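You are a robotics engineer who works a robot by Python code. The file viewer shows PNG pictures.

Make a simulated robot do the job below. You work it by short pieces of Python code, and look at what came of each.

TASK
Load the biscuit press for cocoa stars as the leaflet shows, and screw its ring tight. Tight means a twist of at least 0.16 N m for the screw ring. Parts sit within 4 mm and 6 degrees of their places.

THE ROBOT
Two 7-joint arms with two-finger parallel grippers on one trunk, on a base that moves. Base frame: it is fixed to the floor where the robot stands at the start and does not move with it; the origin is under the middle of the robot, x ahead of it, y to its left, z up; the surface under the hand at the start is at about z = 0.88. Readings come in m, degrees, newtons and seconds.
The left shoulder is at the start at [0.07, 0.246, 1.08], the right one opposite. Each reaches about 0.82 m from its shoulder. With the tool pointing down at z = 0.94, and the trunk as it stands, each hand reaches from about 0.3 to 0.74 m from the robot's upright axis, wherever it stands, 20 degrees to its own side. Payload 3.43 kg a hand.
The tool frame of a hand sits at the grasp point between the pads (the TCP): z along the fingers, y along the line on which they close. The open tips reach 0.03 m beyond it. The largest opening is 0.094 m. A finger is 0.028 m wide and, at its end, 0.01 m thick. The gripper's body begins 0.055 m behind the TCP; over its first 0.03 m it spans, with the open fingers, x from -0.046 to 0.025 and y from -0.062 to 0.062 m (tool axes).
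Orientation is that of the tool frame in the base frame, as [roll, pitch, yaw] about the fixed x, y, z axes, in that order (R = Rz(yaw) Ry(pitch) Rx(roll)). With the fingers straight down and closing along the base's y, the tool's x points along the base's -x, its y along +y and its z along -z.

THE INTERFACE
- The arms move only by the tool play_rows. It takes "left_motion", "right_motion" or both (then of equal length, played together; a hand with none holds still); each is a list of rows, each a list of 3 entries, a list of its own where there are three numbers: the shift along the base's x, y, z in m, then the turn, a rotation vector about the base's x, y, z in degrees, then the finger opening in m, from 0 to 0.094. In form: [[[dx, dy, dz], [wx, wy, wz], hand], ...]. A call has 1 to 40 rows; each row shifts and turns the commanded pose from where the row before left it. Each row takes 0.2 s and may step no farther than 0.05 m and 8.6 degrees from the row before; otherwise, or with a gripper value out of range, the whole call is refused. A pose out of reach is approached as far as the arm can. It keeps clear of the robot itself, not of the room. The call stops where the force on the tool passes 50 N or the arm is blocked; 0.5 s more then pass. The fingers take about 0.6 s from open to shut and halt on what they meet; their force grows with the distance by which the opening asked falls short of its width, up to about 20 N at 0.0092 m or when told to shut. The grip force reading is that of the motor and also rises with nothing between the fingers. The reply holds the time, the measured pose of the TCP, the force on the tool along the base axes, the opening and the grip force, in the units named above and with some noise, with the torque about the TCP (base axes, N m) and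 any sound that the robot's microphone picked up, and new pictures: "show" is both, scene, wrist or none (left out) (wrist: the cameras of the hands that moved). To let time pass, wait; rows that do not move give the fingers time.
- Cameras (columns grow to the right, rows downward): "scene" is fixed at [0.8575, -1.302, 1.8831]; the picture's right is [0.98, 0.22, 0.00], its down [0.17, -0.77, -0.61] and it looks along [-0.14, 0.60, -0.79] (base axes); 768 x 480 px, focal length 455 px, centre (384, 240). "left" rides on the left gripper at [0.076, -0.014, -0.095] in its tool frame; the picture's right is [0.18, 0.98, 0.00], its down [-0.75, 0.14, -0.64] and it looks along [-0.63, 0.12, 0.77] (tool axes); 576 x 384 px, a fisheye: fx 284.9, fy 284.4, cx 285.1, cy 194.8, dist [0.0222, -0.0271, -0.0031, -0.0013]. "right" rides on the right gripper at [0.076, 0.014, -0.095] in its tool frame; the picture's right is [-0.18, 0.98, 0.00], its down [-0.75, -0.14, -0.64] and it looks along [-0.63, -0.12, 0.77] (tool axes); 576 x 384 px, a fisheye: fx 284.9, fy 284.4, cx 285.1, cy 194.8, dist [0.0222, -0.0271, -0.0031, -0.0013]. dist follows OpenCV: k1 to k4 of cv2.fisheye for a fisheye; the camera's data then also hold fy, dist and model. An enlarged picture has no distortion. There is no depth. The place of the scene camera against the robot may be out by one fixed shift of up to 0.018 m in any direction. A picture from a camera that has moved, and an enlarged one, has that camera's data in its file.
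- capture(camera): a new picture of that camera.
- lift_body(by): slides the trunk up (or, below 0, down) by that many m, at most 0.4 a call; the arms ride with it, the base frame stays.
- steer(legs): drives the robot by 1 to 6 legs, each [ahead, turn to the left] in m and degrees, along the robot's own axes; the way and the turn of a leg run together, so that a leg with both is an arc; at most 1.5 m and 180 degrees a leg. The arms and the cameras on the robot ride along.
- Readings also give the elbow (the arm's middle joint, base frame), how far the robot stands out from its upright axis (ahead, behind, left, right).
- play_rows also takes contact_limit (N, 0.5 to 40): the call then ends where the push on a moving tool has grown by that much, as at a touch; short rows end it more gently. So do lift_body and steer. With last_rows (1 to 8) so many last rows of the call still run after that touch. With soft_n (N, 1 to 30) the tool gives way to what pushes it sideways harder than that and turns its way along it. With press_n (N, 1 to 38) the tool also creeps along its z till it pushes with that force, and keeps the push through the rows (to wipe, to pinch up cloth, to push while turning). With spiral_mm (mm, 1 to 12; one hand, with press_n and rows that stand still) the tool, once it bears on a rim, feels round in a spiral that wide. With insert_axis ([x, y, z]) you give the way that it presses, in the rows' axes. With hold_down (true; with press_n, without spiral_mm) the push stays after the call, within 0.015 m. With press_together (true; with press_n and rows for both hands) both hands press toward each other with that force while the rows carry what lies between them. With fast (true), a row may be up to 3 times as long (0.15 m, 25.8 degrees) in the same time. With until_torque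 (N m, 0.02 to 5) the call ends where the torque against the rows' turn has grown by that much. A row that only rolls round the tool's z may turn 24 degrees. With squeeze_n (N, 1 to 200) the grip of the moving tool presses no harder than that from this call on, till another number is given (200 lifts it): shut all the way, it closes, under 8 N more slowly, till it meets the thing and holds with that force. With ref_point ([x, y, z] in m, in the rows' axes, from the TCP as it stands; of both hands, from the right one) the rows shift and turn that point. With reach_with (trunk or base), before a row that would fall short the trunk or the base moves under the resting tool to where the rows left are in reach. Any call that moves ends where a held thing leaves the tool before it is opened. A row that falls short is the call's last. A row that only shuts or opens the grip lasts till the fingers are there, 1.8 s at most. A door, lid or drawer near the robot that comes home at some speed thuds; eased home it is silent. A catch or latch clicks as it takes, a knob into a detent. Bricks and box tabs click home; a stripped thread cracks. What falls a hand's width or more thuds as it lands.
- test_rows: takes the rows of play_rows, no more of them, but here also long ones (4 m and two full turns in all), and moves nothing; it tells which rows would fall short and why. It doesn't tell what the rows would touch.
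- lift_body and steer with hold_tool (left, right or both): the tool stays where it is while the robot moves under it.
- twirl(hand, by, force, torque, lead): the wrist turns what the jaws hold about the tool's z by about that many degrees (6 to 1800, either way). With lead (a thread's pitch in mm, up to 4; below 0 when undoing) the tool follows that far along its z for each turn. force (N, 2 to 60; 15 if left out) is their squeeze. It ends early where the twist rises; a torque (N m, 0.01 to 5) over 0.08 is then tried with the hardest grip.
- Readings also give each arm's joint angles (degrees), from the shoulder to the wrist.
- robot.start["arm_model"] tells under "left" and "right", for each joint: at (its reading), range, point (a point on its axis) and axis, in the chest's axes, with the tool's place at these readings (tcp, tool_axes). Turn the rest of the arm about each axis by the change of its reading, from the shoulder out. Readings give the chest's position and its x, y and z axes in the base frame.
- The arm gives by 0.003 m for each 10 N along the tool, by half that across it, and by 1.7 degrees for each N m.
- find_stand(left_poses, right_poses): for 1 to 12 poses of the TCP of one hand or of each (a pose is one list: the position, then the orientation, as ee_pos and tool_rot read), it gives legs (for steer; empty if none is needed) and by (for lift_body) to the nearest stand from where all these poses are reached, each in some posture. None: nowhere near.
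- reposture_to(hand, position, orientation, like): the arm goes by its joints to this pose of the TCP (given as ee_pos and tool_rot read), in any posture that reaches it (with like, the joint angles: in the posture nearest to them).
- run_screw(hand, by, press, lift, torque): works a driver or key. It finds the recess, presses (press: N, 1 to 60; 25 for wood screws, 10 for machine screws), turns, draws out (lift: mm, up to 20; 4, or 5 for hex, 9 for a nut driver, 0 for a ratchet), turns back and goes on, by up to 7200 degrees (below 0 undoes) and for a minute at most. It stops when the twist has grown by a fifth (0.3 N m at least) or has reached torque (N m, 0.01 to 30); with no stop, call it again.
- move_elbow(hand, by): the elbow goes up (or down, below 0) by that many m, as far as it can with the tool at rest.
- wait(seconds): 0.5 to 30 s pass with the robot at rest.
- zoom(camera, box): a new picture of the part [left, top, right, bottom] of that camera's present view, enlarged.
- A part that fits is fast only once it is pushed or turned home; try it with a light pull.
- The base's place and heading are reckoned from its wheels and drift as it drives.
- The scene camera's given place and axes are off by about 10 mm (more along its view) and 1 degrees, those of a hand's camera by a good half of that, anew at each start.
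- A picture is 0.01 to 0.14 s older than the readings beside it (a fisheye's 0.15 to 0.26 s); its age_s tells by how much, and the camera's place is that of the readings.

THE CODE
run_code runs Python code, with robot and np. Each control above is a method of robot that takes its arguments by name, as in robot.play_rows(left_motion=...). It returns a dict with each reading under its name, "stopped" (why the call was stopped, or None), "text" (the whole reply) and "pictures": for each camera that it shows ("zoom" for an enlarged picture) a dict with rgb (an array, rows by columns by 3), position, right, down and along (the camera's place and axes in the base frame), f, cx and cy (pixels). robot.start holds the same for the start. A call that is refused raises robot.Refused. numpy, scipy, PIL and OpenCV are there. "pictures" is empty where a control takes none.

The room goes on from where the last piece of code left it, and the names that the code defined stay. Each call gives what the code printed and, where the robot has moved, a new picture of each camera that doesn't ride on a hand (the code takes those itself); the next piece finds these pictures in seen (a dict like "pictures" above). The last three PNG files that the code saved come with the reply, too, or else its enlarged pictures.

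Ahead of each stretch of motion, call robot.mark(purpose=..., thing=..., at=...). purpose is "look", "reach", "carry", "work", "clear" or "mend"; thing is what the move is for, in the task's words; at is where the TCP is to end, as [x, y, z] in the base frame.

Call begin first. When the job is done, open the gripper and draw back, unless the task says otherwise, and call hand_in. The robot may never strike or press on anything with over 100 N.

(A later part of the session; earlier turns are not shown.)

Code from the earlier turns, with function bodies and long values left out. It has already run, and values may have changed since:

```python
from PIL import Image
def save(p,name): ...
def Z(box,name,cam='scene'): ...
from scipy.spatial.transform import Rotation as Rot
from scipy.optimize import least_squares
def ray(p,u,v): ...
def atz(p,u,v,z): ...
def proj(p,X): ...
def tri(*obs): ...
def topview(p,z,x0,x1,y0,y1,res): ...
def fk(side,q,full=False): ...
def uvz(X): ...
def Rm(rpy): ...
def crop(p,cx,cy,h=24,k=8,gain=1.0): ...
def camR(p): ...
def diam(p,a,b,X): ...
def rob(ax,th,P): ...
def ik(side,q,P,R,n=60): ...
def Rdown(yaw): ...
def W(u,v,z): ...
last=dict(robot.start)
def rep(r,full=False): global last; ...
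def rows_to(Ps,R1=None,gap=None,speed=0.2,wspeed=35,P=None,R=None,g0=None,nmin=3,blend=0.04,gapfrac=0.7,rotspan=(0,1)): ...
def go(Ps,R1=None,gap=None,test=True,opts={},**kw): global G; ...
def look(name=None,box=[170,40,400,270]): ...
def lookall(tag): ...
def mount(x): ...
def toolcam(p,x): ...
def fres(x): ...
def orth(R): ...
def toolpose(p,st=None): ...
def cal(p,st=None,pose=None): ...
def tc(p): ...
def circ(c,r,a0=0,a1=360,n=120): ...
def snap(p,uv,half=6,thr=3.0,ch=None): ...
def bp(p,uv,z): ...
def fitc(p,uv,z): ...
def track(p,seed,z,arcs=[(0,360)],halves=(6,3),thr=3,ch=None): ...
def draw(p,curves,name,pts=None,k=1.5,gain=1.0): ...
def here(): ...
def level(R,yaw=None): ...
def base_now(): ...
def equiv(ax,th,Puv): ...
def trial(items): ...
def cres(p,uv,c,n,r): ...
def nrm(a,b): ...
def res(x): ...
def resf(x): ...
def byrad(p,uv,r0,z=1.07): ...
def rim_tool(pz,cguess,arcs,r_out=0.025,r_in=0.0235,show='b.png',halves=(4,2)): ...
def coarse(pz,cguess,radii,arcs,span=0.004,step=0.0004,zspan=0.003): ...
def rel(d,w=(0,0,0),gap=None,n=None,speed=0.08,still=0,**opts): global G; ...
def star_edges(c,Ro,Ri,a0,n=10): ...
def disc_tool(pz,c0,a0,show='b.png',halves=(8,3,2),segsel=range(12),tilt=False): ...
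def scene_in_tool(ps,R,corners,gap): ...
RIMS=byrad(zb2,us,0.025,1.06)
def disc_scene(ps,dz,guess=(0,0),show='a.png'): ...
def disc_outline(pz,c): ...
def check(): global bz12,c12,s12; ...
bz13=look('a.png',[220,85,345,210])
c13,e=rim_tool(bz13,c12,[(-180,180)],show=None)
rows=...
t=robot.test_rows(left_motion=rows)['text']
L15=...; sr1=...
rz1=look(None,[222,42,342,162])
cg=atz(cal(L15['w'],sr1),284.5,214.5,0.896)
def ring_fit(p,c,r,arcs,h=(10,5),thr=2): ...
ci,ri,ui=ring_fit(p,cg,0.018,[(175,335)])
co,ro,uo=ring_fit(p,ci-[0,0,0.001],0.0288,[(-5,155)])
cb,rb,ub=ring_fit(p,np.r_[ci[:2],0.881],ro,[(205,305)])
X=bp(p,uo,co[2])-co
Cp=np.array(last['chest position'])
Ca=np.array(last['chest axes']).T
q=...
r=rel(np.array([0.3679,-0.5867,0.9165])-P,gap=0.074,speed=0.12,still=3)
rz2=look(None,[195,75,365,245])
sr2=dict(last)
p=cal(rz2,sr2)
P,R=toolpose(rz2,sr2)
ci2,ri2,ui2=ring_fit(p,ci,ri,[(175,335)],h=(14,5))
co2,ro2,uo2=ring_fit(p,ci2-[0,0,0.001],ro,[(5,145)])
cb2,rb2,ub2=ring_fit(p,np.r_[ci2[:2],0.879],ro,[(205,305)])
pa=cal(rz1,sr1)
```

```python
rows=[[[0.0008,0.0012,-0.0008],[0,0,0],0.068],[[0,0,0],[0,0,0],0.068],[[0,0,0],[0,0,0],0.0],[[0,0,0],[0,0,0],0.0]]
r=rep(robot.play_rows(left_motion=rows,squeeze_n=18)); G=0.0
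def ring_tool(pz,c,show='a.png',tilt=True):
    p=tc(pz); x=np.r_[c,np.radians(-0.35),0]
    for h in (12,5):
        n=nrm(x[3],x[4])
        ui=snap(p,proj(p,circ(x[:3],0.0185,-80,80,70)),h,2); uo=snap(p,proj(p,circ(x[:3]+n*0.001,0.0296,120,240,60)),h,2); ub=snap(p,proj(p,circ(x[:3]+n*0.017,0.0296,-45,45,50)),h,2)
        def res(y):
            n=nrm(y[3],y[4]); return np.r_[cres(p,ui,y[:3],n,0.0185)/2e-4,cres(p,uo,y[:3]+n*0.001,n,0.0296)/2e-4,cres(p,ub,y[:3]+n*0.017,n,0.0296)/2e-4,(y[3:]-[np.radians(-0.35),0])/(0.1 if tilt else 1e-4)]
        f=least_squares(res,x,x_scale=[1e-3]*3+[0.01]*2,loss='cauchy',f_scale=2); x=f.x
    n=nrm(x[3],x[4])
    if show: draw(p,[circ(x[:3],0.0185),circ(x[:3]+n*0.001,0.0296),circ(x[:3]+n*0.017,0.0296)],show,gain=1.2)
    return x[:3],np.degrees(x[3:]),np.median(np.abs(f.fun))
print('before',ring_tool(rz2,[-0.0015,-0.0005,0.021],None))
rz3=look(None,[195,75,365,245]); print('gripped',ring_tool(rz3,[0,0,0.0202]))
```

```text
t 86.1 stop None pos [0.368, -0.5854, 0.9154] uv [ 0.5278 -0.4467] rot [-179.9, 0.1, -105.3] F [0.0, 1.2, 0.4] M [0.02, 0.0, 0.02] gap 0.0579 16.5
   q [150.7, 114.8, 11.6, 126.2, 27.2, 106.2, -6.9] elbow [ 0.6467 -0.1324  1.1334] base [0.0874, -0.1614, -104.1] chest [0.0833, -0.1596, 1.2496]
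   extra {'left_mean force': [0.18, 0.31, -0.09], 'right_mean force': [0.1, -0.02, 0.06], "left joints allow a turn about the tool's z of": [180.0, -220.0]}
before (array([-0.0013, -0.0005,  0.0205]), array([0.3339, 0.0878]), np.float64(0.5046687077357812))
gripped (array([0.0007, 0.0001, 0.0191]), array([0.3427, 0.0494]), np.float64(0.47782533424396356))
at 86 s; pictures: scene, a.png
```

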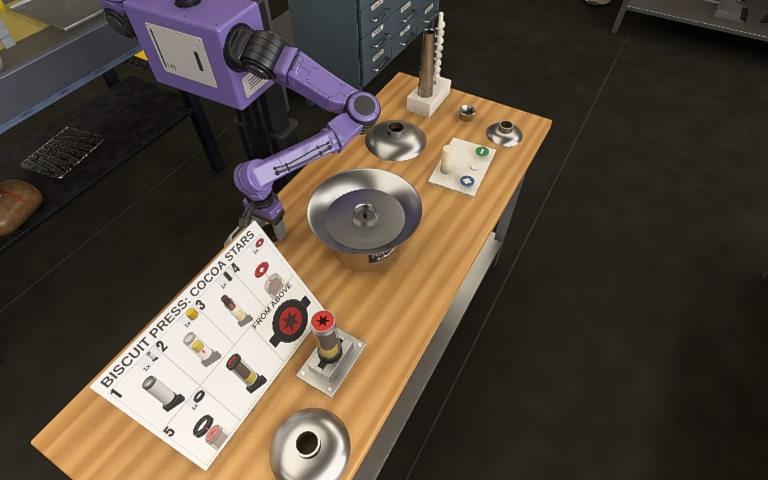

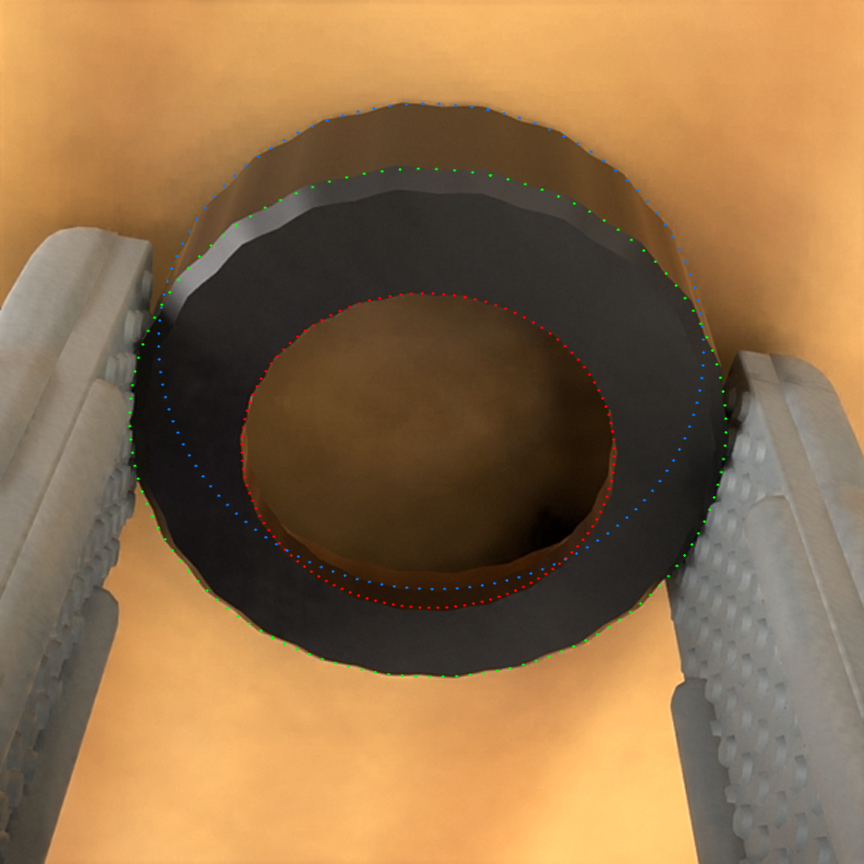

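```python
P,R=here()
rows=rows_to([[P[0],P[1],1.16],W(0.877,-0.476,1.15)],Rdown(12),0.0,speed=0.22,P=P,R=R,blend=0.09,rotspan=(0.35,1),wspeed=40)
print(len(rows),max(np.linalg.norm(x[1]) for x in rows))
def simulate(rows):
    q=np.array(last['left_joint angles']); Cp=np.array(last['chest position']); Ca=np.array(last['chest axes']).T; Pq,Rq=here(); out=[]
    for i,(d,w,g) in enumerate(rows):
        Pq=Pq+d; Rq=Rot.from_rotvec(np.radians(w)).as_matrix()@Rq
        q=ik('left',q,Ca.T@(Pq-Cp),Ca.T@Rq); pts=fk('left',q,True)[2]; e_,w_=uvz(Cp+Ca@pts[3]),uvz(Cp+Ca@pts[5])
        seg=e_+np.linspace(0,1,30)[:,None]*(w_-e_); dd=np.hypot(np.linalg.norm(seg[:,:2]-[0.785,-0.355],axis=1)-0.147,seg[:,2]-1.05).min(); out.append(dd)
        if i%4==0 or i==len(rows)-1: print(uvz(Pq),np.round(q),e_,round(dd,3))
    return min(out)
m=simulate(rows); t=robot.test_rows(left_motion=rows)['text']; print(m,t)
if 'every row' in t and m>0.085:
    robot.mark(purpose='carry',thing='screw ring to the barrel of the biscuit press',at=[0.646,-0.914,1.10])
    r=rep(robot.play_rows(left_motion=rows))
    rz4=look(None,[195,75,365,245]); print('held',ring_tool(rz4,[0.0007,0,0.019]))
```

```text
34 7.937769074778
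[ 0.528  -0.447   0.9163] [150. 115.  12. 126.  27. 106.  -7.] [ 0.6407 -0.1322  1.1345] 0.095
[ 0.528  -0.447   0.9477] [148. 113.  19. 129.  29. 111.  -8.] [ 0.6452 -0.1326  1.1451] 0.11
[ 0.528  -0.447   1.0119] [146. 110.  31. 132.  33. 121. -12.] [ 0.6526 -0.1378  1.1638] 0.14
[ 0.5306 -0.4472  1.0978] [148. 105.  44. 132.  37. 136. -18.] [ 0.662  -0.1534  1.1929] 0.168
[ 0.5979 -0.4528  1.1566] [145. 103.  58. 121.  29. 151. -27.] [ 0.6649 -0.1539  1.2095] 0.182
[ 0.6946 -0.4609  1.1552] [145. 102.  59. 104.  22. 152. -18.] [ 0.6651 -0.1547  1.2108] 0.182
[ 0.7804 -0.468   1.1528] [152.  97.  50.  84.  24. 144.   5.] [ 0.668  -0.1731  1.2281] 0.191
[ 0.8443 -0.4733  1.1509] [152.  88.  41.  65.  39. 130.  30.] [ 0.668  -0.1973  1.2668] 0.222
[ 0.8756 -0.4759  1.15  ] [144.  81.  41.  53.  51. 122.  42.] [ 0.6634 -0.2203  1.2903] 0.243
[ 0.877 -0.476  1.15 ] [144.  80.  41.  52.  52. 121.  43.] [ 0.6631 -0.2217  1.2912] 0.244
0.09504562733903438 every row is in reach
t 93.5 stop None pos [0.6925, -0.7208, 1.1497] uv [ 0.878  -0.4777] rot [179.9, -0.1, 12.3] F [-0.9, 0.0, 1.0] M [-0.02, 0.0, 0.0] gap 0.0579 16.9
   q [141.2, 80.7, 44.5, 52.5, 50.3, 122.0, 43.1] elbow [ 0.6652 -0.2196  1.287 ] base [0.0874, -0.1614, -104.1] chest [0.0835, -0.1596, 1.2496]
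   extra {"left joints allow a turn about the tool's z of": [220.0, -130.0]}
held (array([0.0007, 0.0001, 0.0191]), array([ 0.186 , -0.0754]), np.float64(0.4791737955786232))
at 94 s; pictures: scene, a.png
```

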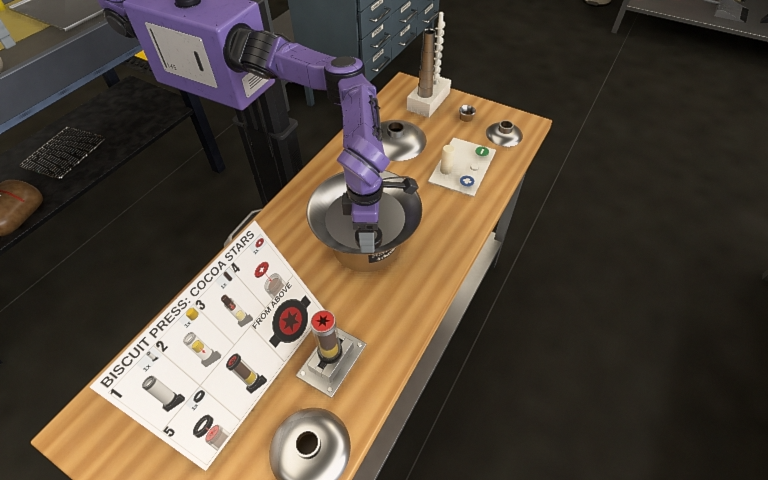

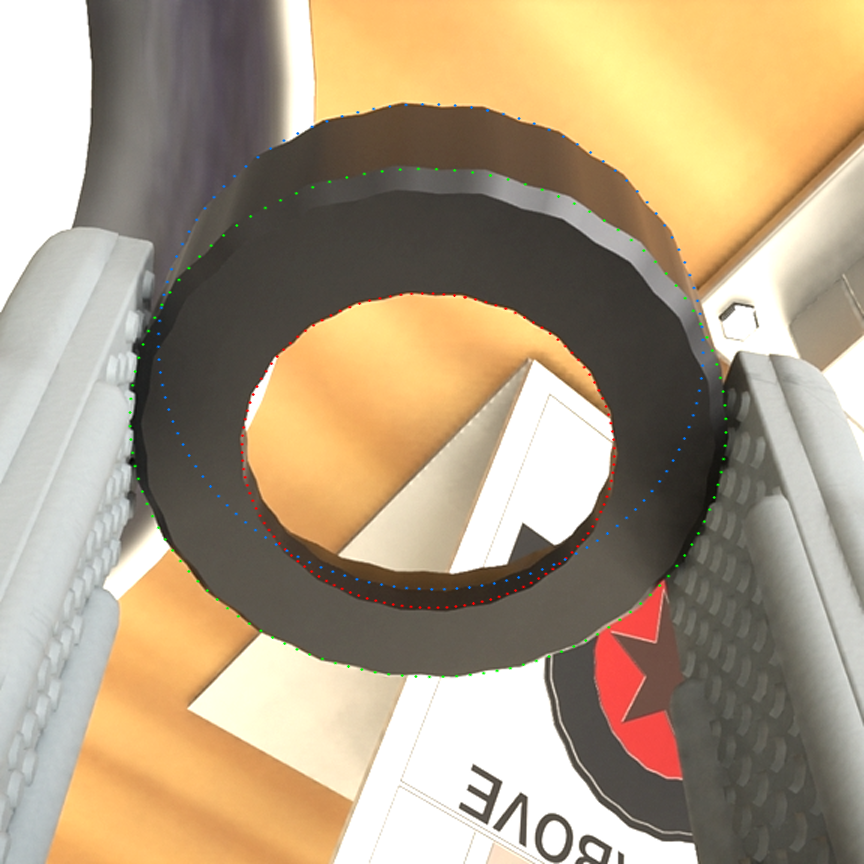

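```python
r=rep(robot.steer(legs=[[0.197,0]])); print(base_now())
bz14=look('a.png',[205,35,365,195]); P,R=here()
c0=coarse(bz14,R.T@(np.array([0.646,-0.914,1.07])-P),[0.025,0.0235],[(-65,75)],span=0.014,step=0.0005,zspan=0.0); c14,e=rim_tool(bz14,c0,[(-65,75)]); print(c0,c14,e,P+R@c14,level(R))
```

```text
t 96.0 stop None pos [0.642, -0.9182, 1.1507] uv [ 0.8896 -0.6811] rot [-179.8, 0.0, 12.2] F [0.3, -1.6, -0.1] M [0.03, -0.04, -0.01] gap 0.0579 16.9
   q [141.1, 80.5, 44.4, 52.2, 50.4, 122.3, 42.8] elbow [ 0.6775 -0.428   1.2899] base [0.0353, -0.3594, -104.1] chest [0.0336, -0.3577, 1.251]
(array([ 0.1423, -0.3319]), -86.5)
[ 0.0004 -0.0041  0.0808] [ 0.0005 -0.0042  0.0805] 1.7157938012613698 [ 0.6415 -0.9144  1.0703] [-0.1603 -0.0212 -0.    ]
at 96 s; pictures: scene, a.png, b.png
```

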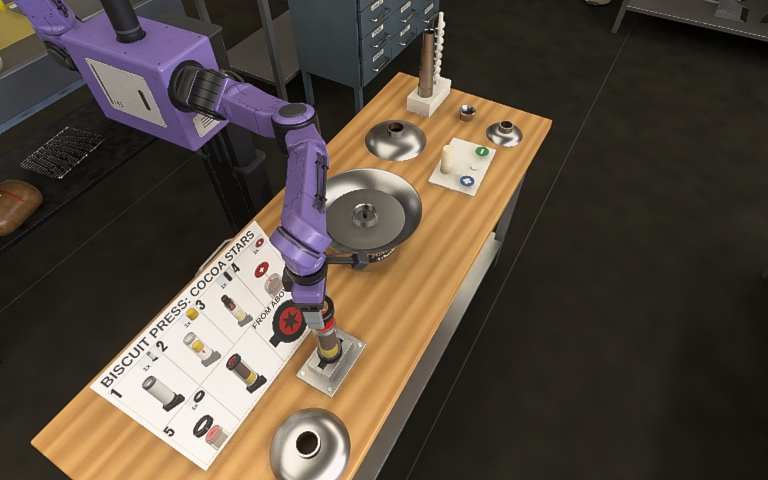

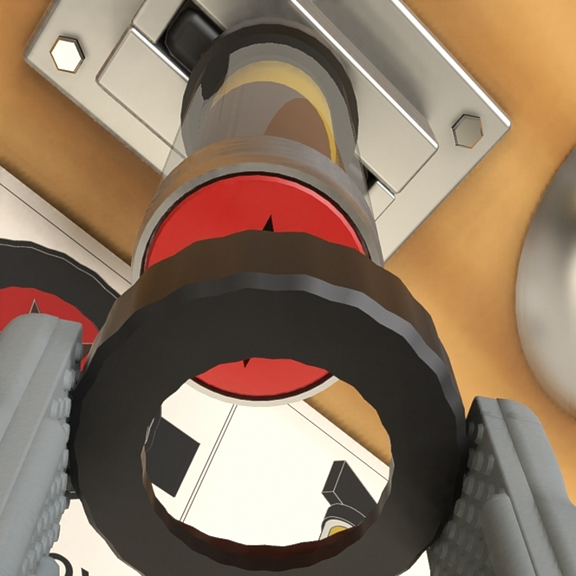

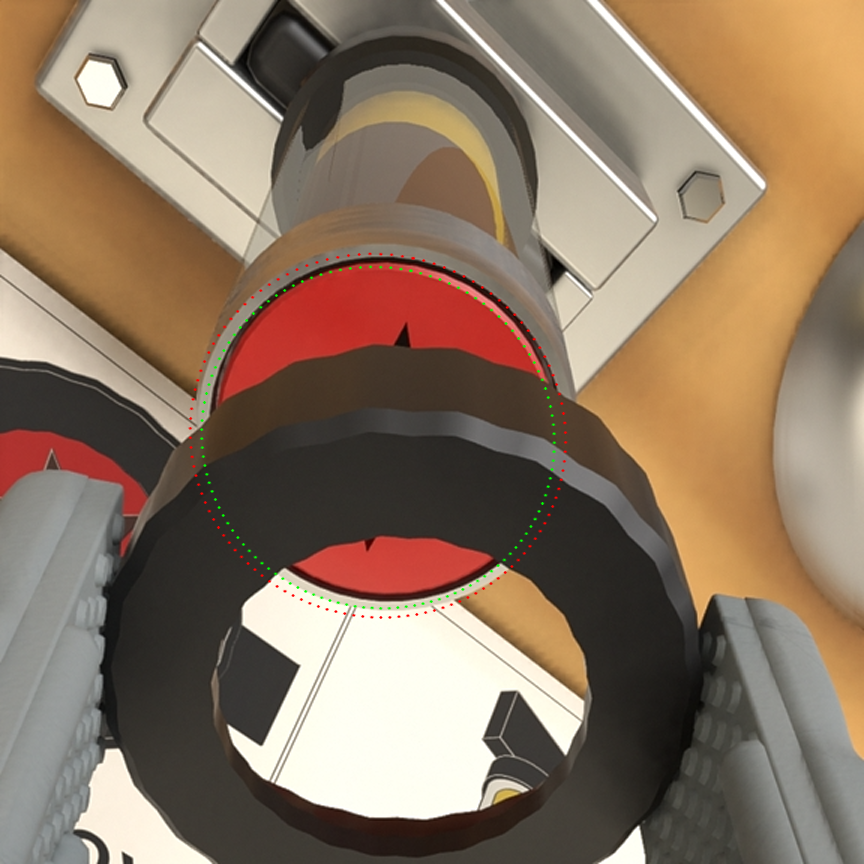

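```python
c0=coarse(bz14,[0.002,-0.0035,0.0808],[0.025,0.0235],[(-60,70),(160,205)],span=0.0012,step=0.0002,zspan=0.002); c14,e=rim_tool(bz14,c0,[(-60,70),(160,205)],halves=(2,2),show=None); print(c0,c14,e)
RING=np.array([0.0007,0.0001,0.036])
P,R=here(); d=R@(c14-RING); d[2]=1.07+0.011+0.036-P[2]; print(d)
r=rel(d,still=3)
bz15=look('a.png',[210,70,355,215]); s16=Z([298,302,346,332],'c.png')
```

```text
[ 0.0018 -0.0033  0.0808] [ 0.0018 -0.0033  0.0806] 0.07435601431127203
[ 0.0003  0.0037 -0.0338]
t 97.4 stop None pos [0.6417, -0.9163, 1.1164] uv [ 0.8887 -0.6794] rot [-179.8, -0.1, 12.2] F [0.1, -0.9, -0.5] M [-0.01, -0.01, 0.02] gap 0.0579 16.8
   q [139.1, 83.7, 44.4, 55.6, 52.5, 117.5, 46.8] elbow [ 0.678  -0.4193  1.2737] base [0.0353, -0.3595, -104.1] chest [0.0352, -0.3591, 1.2508]
   extra {'left_mean force': [-0.21, -0.23, -0.38], 'right_mean force': [-0.39, -0.02, -0.03], "left joints allow a turn about the tool's z of": [220.0, -120.0]}
at 97 s; pictures: scene, a.png, c.png
```

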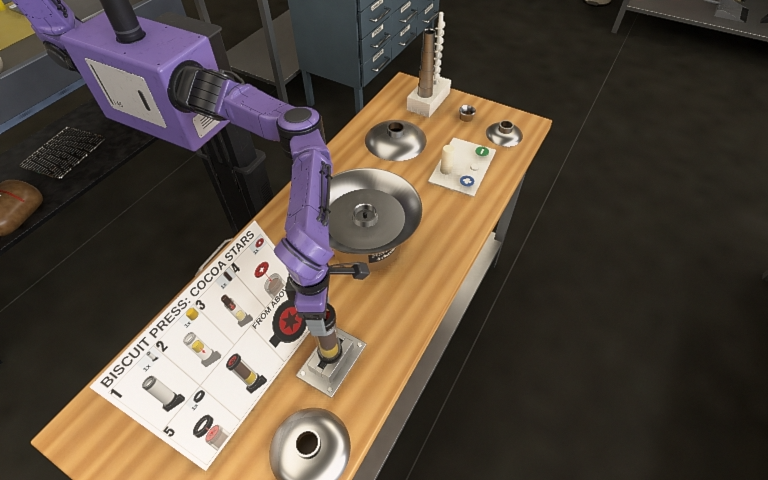

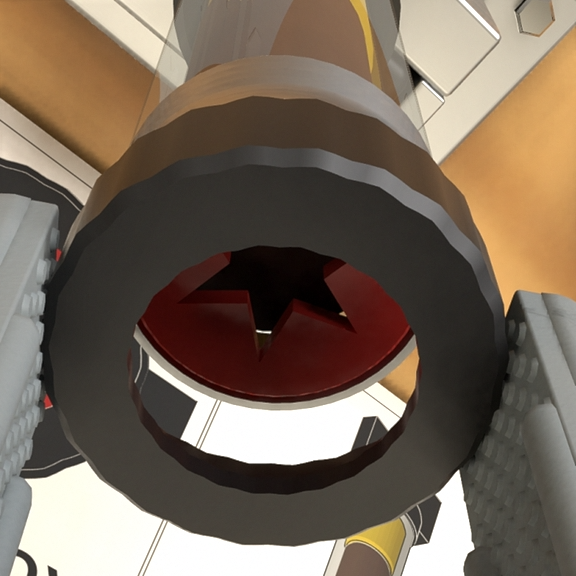

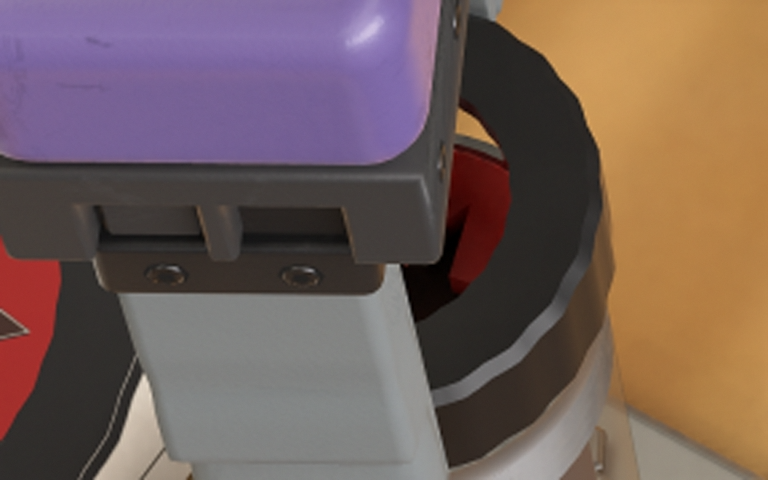

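```python
ez=np.array([0,0,1.])
p=tc(bz13); uc=snap(p,proj(p,circ(c13+[0,0,0.0163],0.0254,-45,50,50)),5,1)
f=least_squares(lambda x:cres(p,uc,c13+[0,0,x[0]],ez,x[1])/1e-4,[0.016,0.0254],x_scale=1e-3,loss='cauchy'); COL=f.x; print('collar',COL)
p=tc(bz15); c=coarse(bz15,[0.0007,0,0.0465],[0.025,0.0235],[(135,230)],span=0.003,step=0.0002,zspan=0.0)
for h in (3,2):
    uo=snap(p,proj(p,circ(c,0.025,135,228,50)),h,1); ui=snap(p,proj(p,circ(c,0.0235,135,228,50)),h,1); uc=snap(p,proj(p,circ(c+[0,0,COL[0]],COL[1],-40,45,50)),h+2,1)
    f=least_squares(lambda x:np.r_[cres(p,uo,x,ez,0.025),cres(p,ui,x,ez,0.0235),cres(p,uc,x+[0,0,COL[0]],ez,COL[1])]/1e-4,c,x_scale=1e-3,loss='cauchy'); c=f.x
c15=c; print('rim',c15,np.median(np.abs(f.fun)))
draw(p,[circ(c,0.025),circ(c,0.0235),circ(c+[0,0,COL[0]],COL[1])],'a.png')
def ring_scene(ps,dz,guess=(0,0),show='b.png'):
    P,R=here(); c=RIMS+np.r_[guess,dz]
    for h in (10,5):
        u=snap(ps,proj(ps,circ(c-[0,0,0.001],0.0296,25,78,40)),h); u2=snap(ps,proj(ps,circ(c-[0,0,0.017],0.0296,-52,-10,40)),h)
        f=least_squares(lambda t:np.r_[cres(ps,u,c+np.r_[t,-0.001],ez,0.0296),cres(ps,u2,c+np.r_[t,-0.017],ez,0.0296)]/3e-4,[0.,0.],x_scale=1e-3,loss='soft_l1'); c=c+np.r_[f.x,0]
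    draw(ps,[circ(c-[0,0,0.001],0.0296),circ(c-[0,0,0.017],0.0296),circ(c,0.0185),circ(RIMS,0.025)],show)
    return R.T@(c-RIMS)
P,R=here(); print('ring rel. rim by hand cam',np.array([0.0007,0.0001,0.0191])-c15,'scene',ring_scene(s16,c15[2]-0.0191,(R@(RING-c15))[:2]))
```

```text
collar [0.0164 0.0257]
rim [ 0.0012 -0.      0.0474] 0.04759699420655086
ring rel. rim by hand cam [-0.0005  0.0001 -0.0283] scene [-0.0011  0.0011 -0.0283]
at 97 s; pictures: a.png, b.png
```

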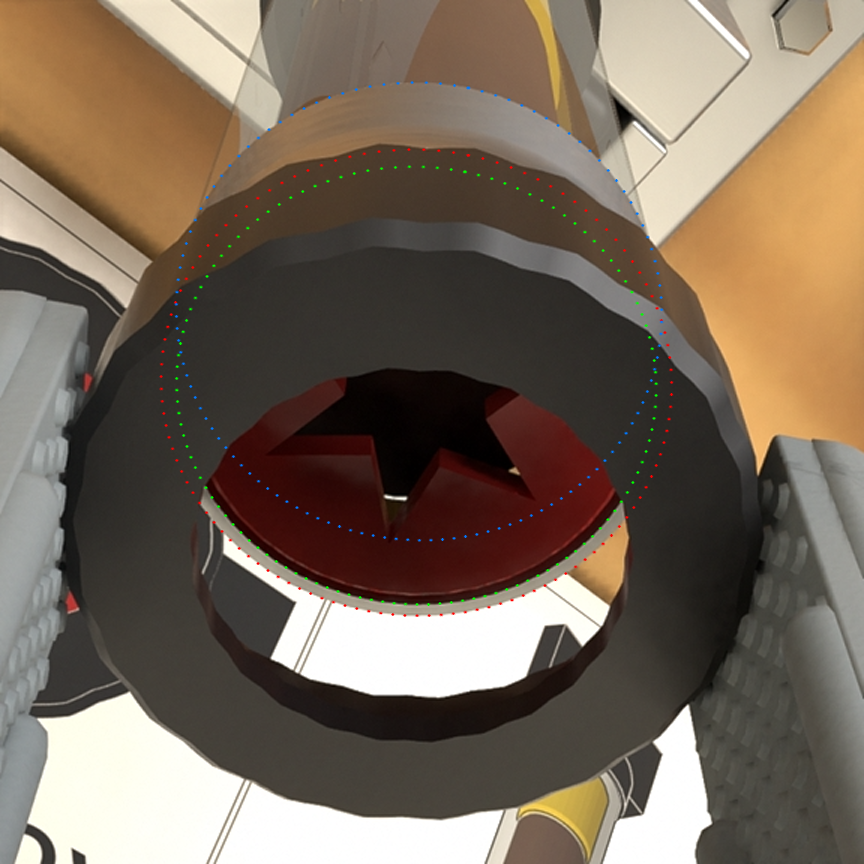

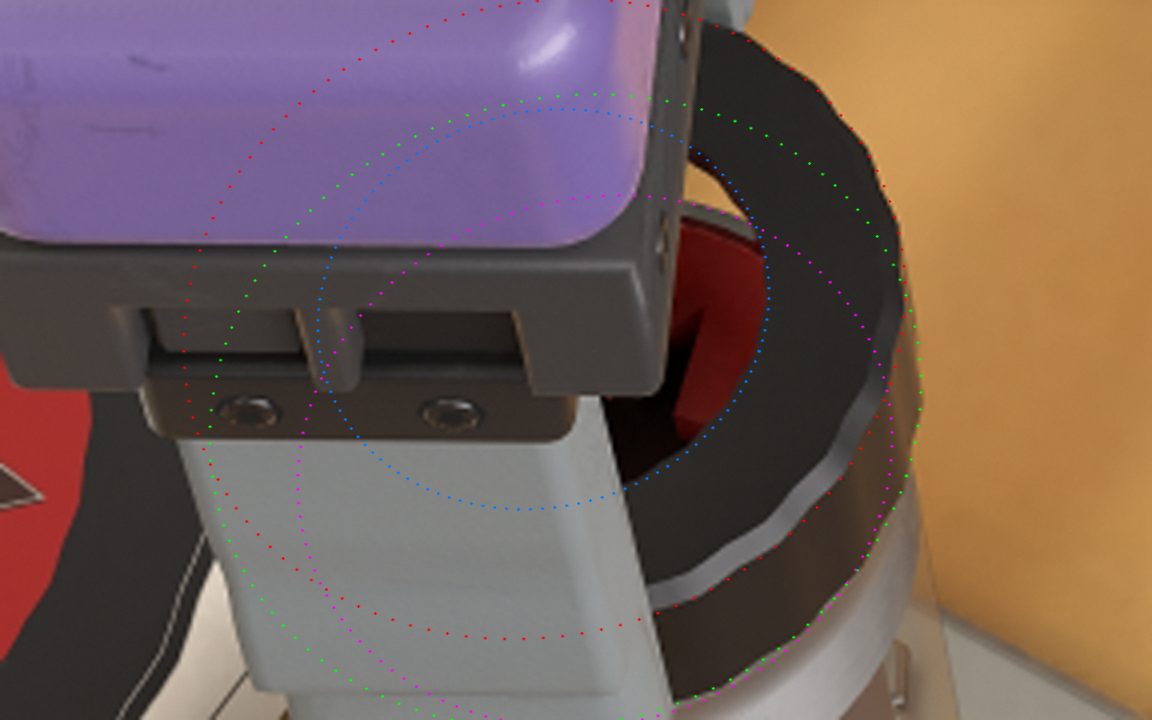

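```python
P,R=here(); PR0=P.copy(); dl=R@np.array([0.0007,-0.0002,0]); dl[2]=0; w=level(R)*0.8; print(w)
rows=[[list(dl+[0,0,-0.003]),list(w),0.0],[[0,0,-0.004],[0,0,0],0.0]]+[[[0,0,-0.0017],[0,0,0],0.0]]*11
robot.mark(purpose='carry',thing='screw ring onto the barrel thread',at=[float(x) for x in P+dl+[0,0,-0.02]])
r=rep(robot.play_rows(left_motion=rows,contact_limit=4)); print(here()[0]-P)
bz16=look('a.png',[210,70,355,215]); s17=Z([298,302,346,332],'c.png'); print(ring_tool(bz16,[0.0007,0,0.019],None))
```

```text
[-0.1243  0.0528 -0.0001]
t 99.9 stop stopped in row 10 (left hand): the force on the tool changed by as much as was asked; the commanded pose now lies on the row's line, as far along as the tool got pos [0.6434, -0.9148, 1.1029] uv [ 0.8899 -0.6774] rot [-179.8, -0.1, 12.2] F [0.3, -0.5, 0.4] M [-0.04, -0.01, 0.01] gap 0.0579 16.4
   q [137.6, 84.6, 44.1, 56.3, 54.4, 114.7, 48.3] elbow [ 0.6827 -0.4173  1.2697] base [0.0353, -0.3595, -104.1] chest [0.0354, -0.359, 1.2507]
   extra {"left joints allow a turn about the tool's z of": [220.0, -120.0], 'stopped in row 10 (left hand)': "the force on the tool changed by as much as was asked; the commanded pose now lies on the row's line, as far along as the tool got"}
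[ 0.001   0.0016 -0.0149]
(array([0.0007, 0.0001, 0.0192]), array([ 0.2962, -0.0101]), np.float64(0.4922851967013517))
at 100 s; pictures: scene, a.png, c.png
```

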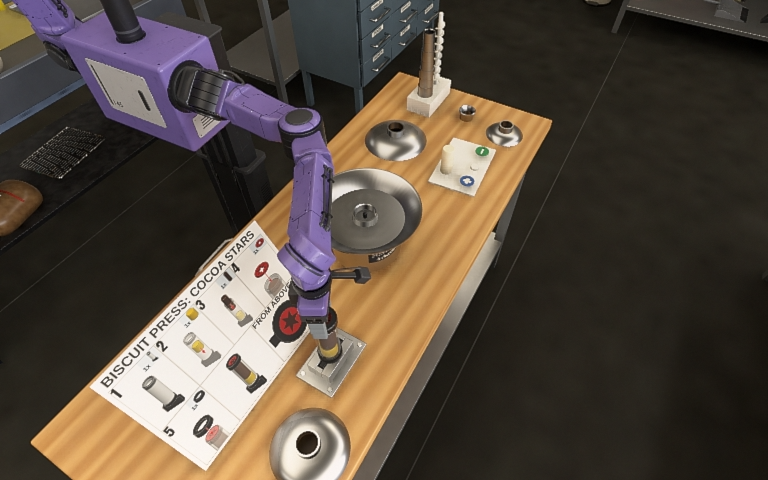

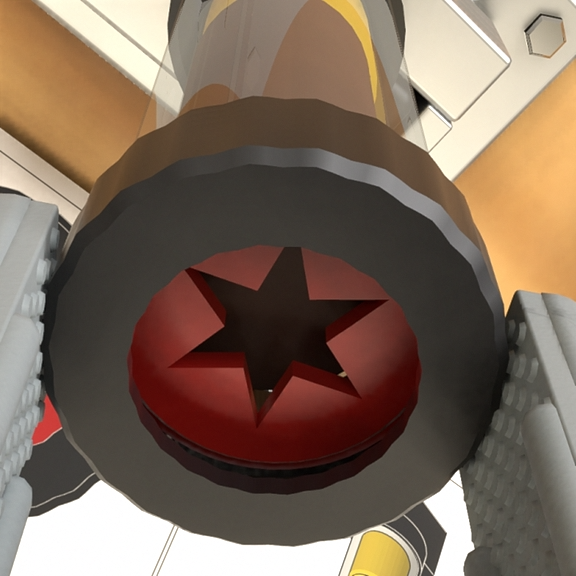

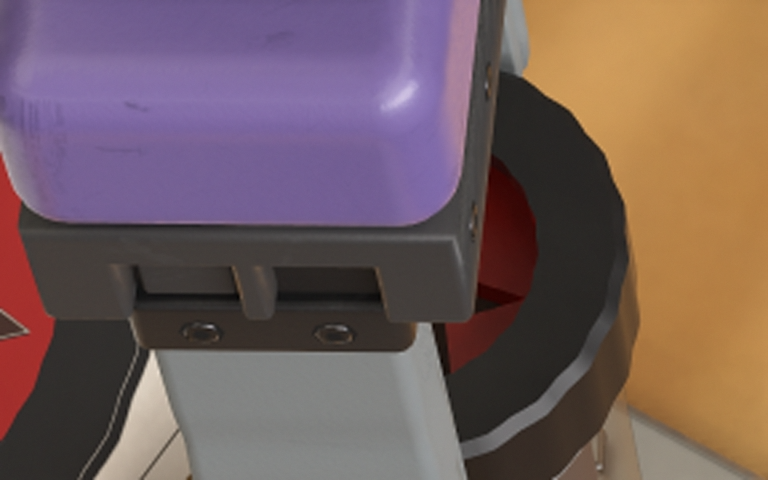

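```python
def star_state(pz,a0,z0,segsel=range(12),show='a.png'):
    x,e,n=disc_tool(pz,[0.0005,0,z0],a0,show=show,halves=(10,4,2),segsel=segsel); return x[:4],e,n
print(star_state(bz16,59.4,0.034,segsel=range(0,10)))
print(ring_scene(s17,0.0135))
```

```text
(array([-0.0007,  0.0002,  0.0325, 59.4932]), np.float64(0.844615541518977), 97)
[ 0.0008  0.0006 -0.0135]
at 100 s; pictures: a.png, b.png
```

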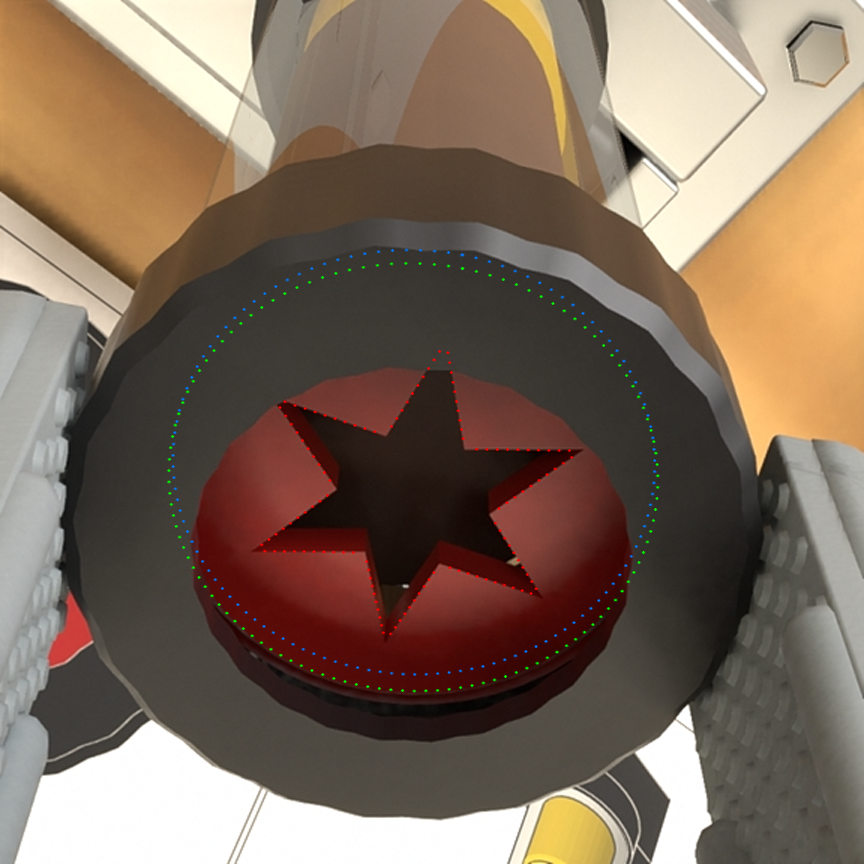

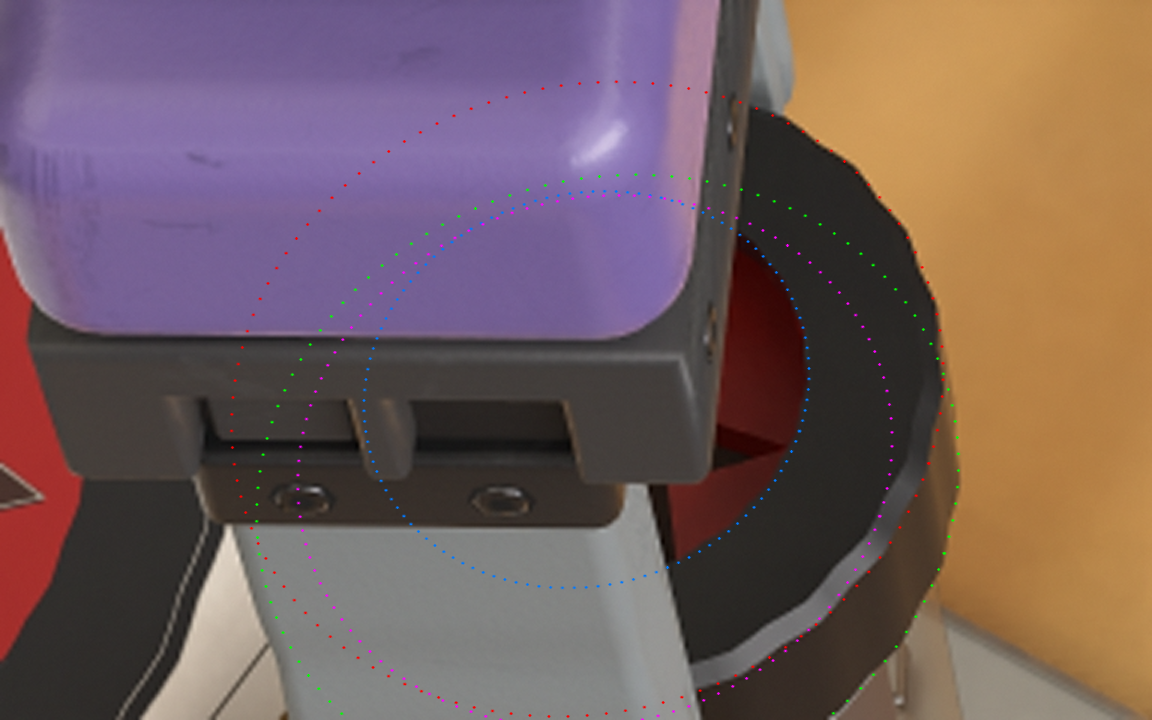

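```python
P,R=here(); PT0=P.copy()
robot.mark(purpose='work',thing='screw ring',at=[float(x) for x in P+[0,0,-0.009]])
dl=R@np.array([-0.0005,0,0]); dl[2]=0
rows=[[list(dl),[0,0,0],0.0],[[0,0,0],[0,0,-6],0.0],[[0,0,0],[0,0,-12],0.0]]+[[[0,0,0],[0,0,-16],0.0]]*9+[[[0,0,0],[0,0,-12],0.0],[[0,0,0],[0,0,-6],0.0]]+[[[0,0,0],[0,0,0],0.0]]*2
print(robot.test_rows(left_motion=rows)['text'])
r=rep(robot.play_rows(left_motion=rows,press_n=5,until_torque=0.15)); print(here()[0]-P)
bz17=look('c.png',[210,70,355,215]); s18=Z([298,302,346,332],'x.png'); print(ring_tool(bz17,[0.0007,0,0.019],None))
P,R=here(); a0=(np.degrees(np.arctan2(R[1,0],R[0,0]))-12.8)%60; print(a0)
print(star_state(bz17,a0,0.031)); print(ring_scene(s18,0.011)); save(bz17,'c.png')
```

```text
every row is in reach
t 103.3 stop None pos [0.6416, -0.9149, 1.1002] uv [ 0.8882 -0.6781] rot [-179.6, 0.2, -167.8] F [1.7, 1.0, 4.6] M [-0.11, -0.08, 0.05] gap 0.0579 16.8
   q [145.2, 84.7, 35.5, 57.3, 56.1, 112.9, -130.3] elbow [ 0.6796 -0.4151  1.2712] base [0.0353, -0.3595, -104.1] chest [0.0345, -0.3569, 1.2498]
   extra {'left_mean force': [0.94, 1.24, 3.91], 'right_mean force': [-0.49, -0.26, 0.41], "left joints allow a turn about the tool's z of": [40.0, -300.0]}
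[-0.0008 -0.0003 -0.0011]
(array([0.0008, 0.0001, 0.019 ]), array([-0.386 , -0.1871]), np.float64(0.5137749323731906))
59.44949619038309
(array([-0.0009,  0.0004,  0.0307, 60.5424]), np.float64(0.9700703670905483), 117)
[ 0.0004 -0.001  -0.011 ]
at 103 s; pictures: scene, a.png, b.png, c.png
```

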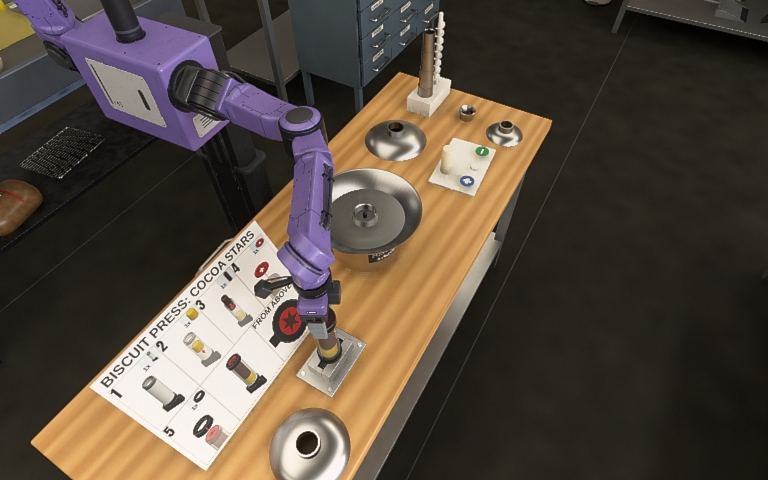

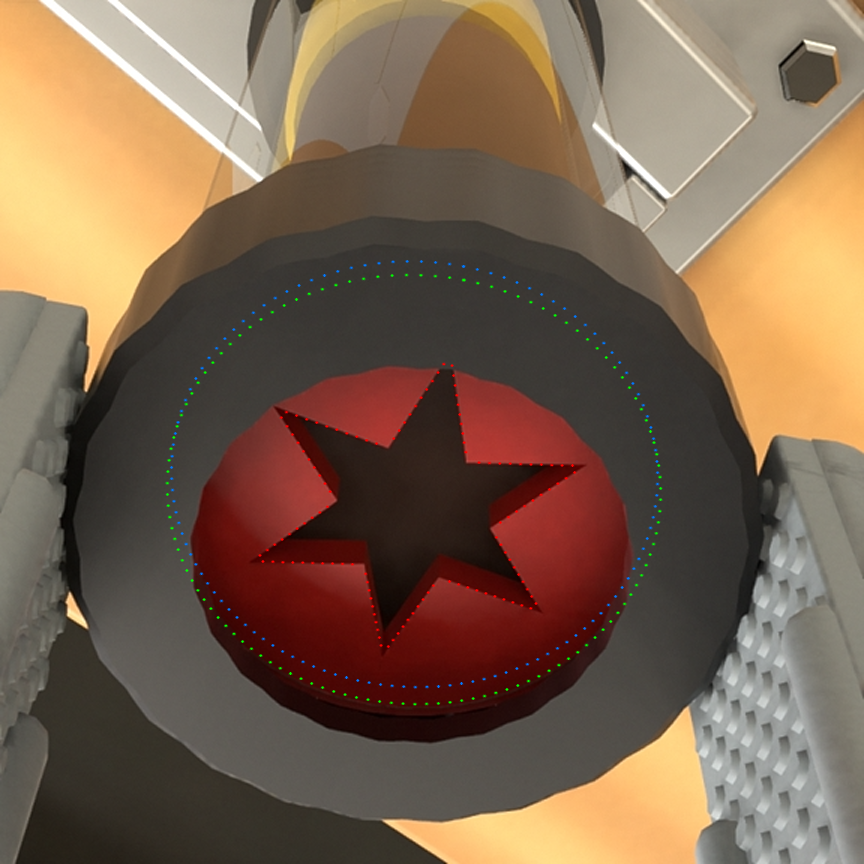

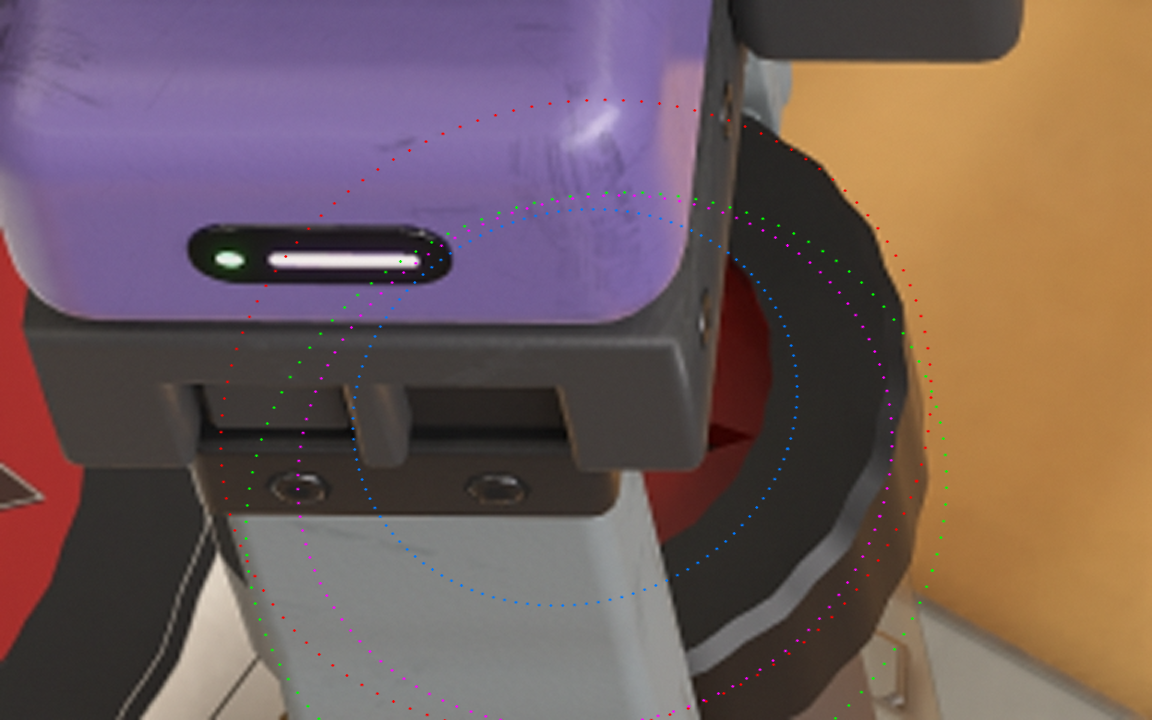

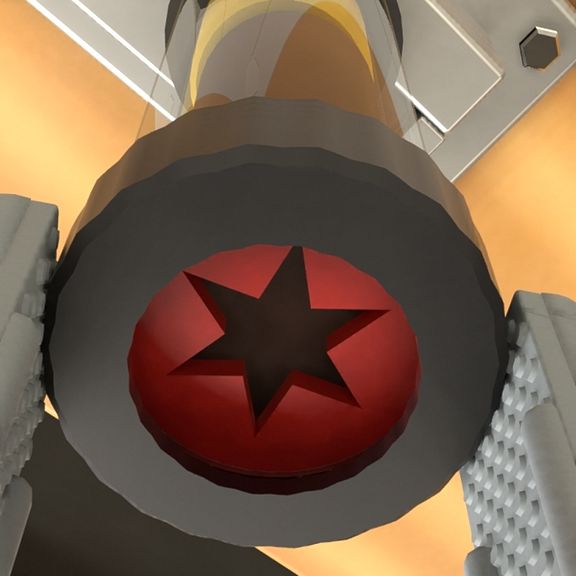

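```python
r=rel([0.0007,0.0002,0],n=1)
r=robot.twirl(hand='left',by=720,force=15,lead=3); rep(r); print(r['text'][:600]); print(here()[0]-PT0)
G=r['left_finger_gap']
bz18=look('c.png',[210,70,355,215]); s19=Z([294,298,358,338],'b.png')
print(ring_tool(bz18,[0.0,0,0.019],'a.png'))
```

```text
t 103.6 stop None pos [0.6417, -0.9149, 1.1002] uv [ 0.8883 -0.678 ] rot [-179.6, 0.2, -167.8] F [1.6, 1.1, 3.9] M [-0.1, -0.08, 0.06] gap 0.0579 16.7
   q [145.1, 84.6, 35.5, 57.2, 56.2, 112.9, -130.3] elbow [ 0.6796 -0.4151  1.2712] base [0.0353, -0.3595, -104.1] chest [0.0344, -0.3569, 1.2498]
   extra {"left joints allow a turn about the tool's z of": [40.0, -300.0]}
t 133.5 stop None pos [0.6437, -0.9159, 1.0926] uv [ 0.8905 -0.6784] rot [179.8, 0.0, -167.9] F [-0.4, -0.3, 0.1] M [0.0, 0.0, -0.04] gap 0.0731 0.0
   q [148.1, 82.3, 27.6, 55.7, 62.5, 109.7, -129.7] elbow [ 0.678  -0.4178  1.2835] base [0.0353, -0.3595, -104.1] chest [0.0341, -0.3594, 1.249]
   extra {'left_mean force': [-0.35, -0.09, -0.03], 'right_mean force': [0.1, 0.14, -0.07], 'fingers rolled': 720.0, 'strokes': 5}
time_s: 133.5
left_ee_pos: [0.6437, -0.9159, 1.0926]
left_tool_rot: [179.8, 0.0, -167.9]
left_contact_force: [-0.4, -0.3, 0.1]
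left_mean force: [-0.35, -0.09, -0.03]
left_moment: [0.0, 0.0, -0.04]
left_finger_gap: 0.0731
left_finger_force: 0.0
left_joint angles: [148.1, 82.3, 27.6, 55.7, 62.5, 109.7, -129.7]
left_elbow: [0.5199, -0.6032, 1.2835]
right_ee_pos: [-0.4884, -0.5757, 1.2765]
right_tool_rot: [179.8, 0.0, 75.7]
right_contact_force: [-0.4, -0.5, 0.8]
right_mean force: [0.1, 0.14, -0.07]
right_moment: [0.0, 0.04, 0.02]
right_finger_gap: 0.0938
right_finger_force: 0.1
right_joint angles:
[ 0.001  -0.0006 -0.0089]
(array([-0.0002,  0.0002,  0.0182]), array([ 0.2562, -0.4184]), np.float64(0.46602809301577763))
at 134 s; pictures: scene, c.png, b.png, a.png
```

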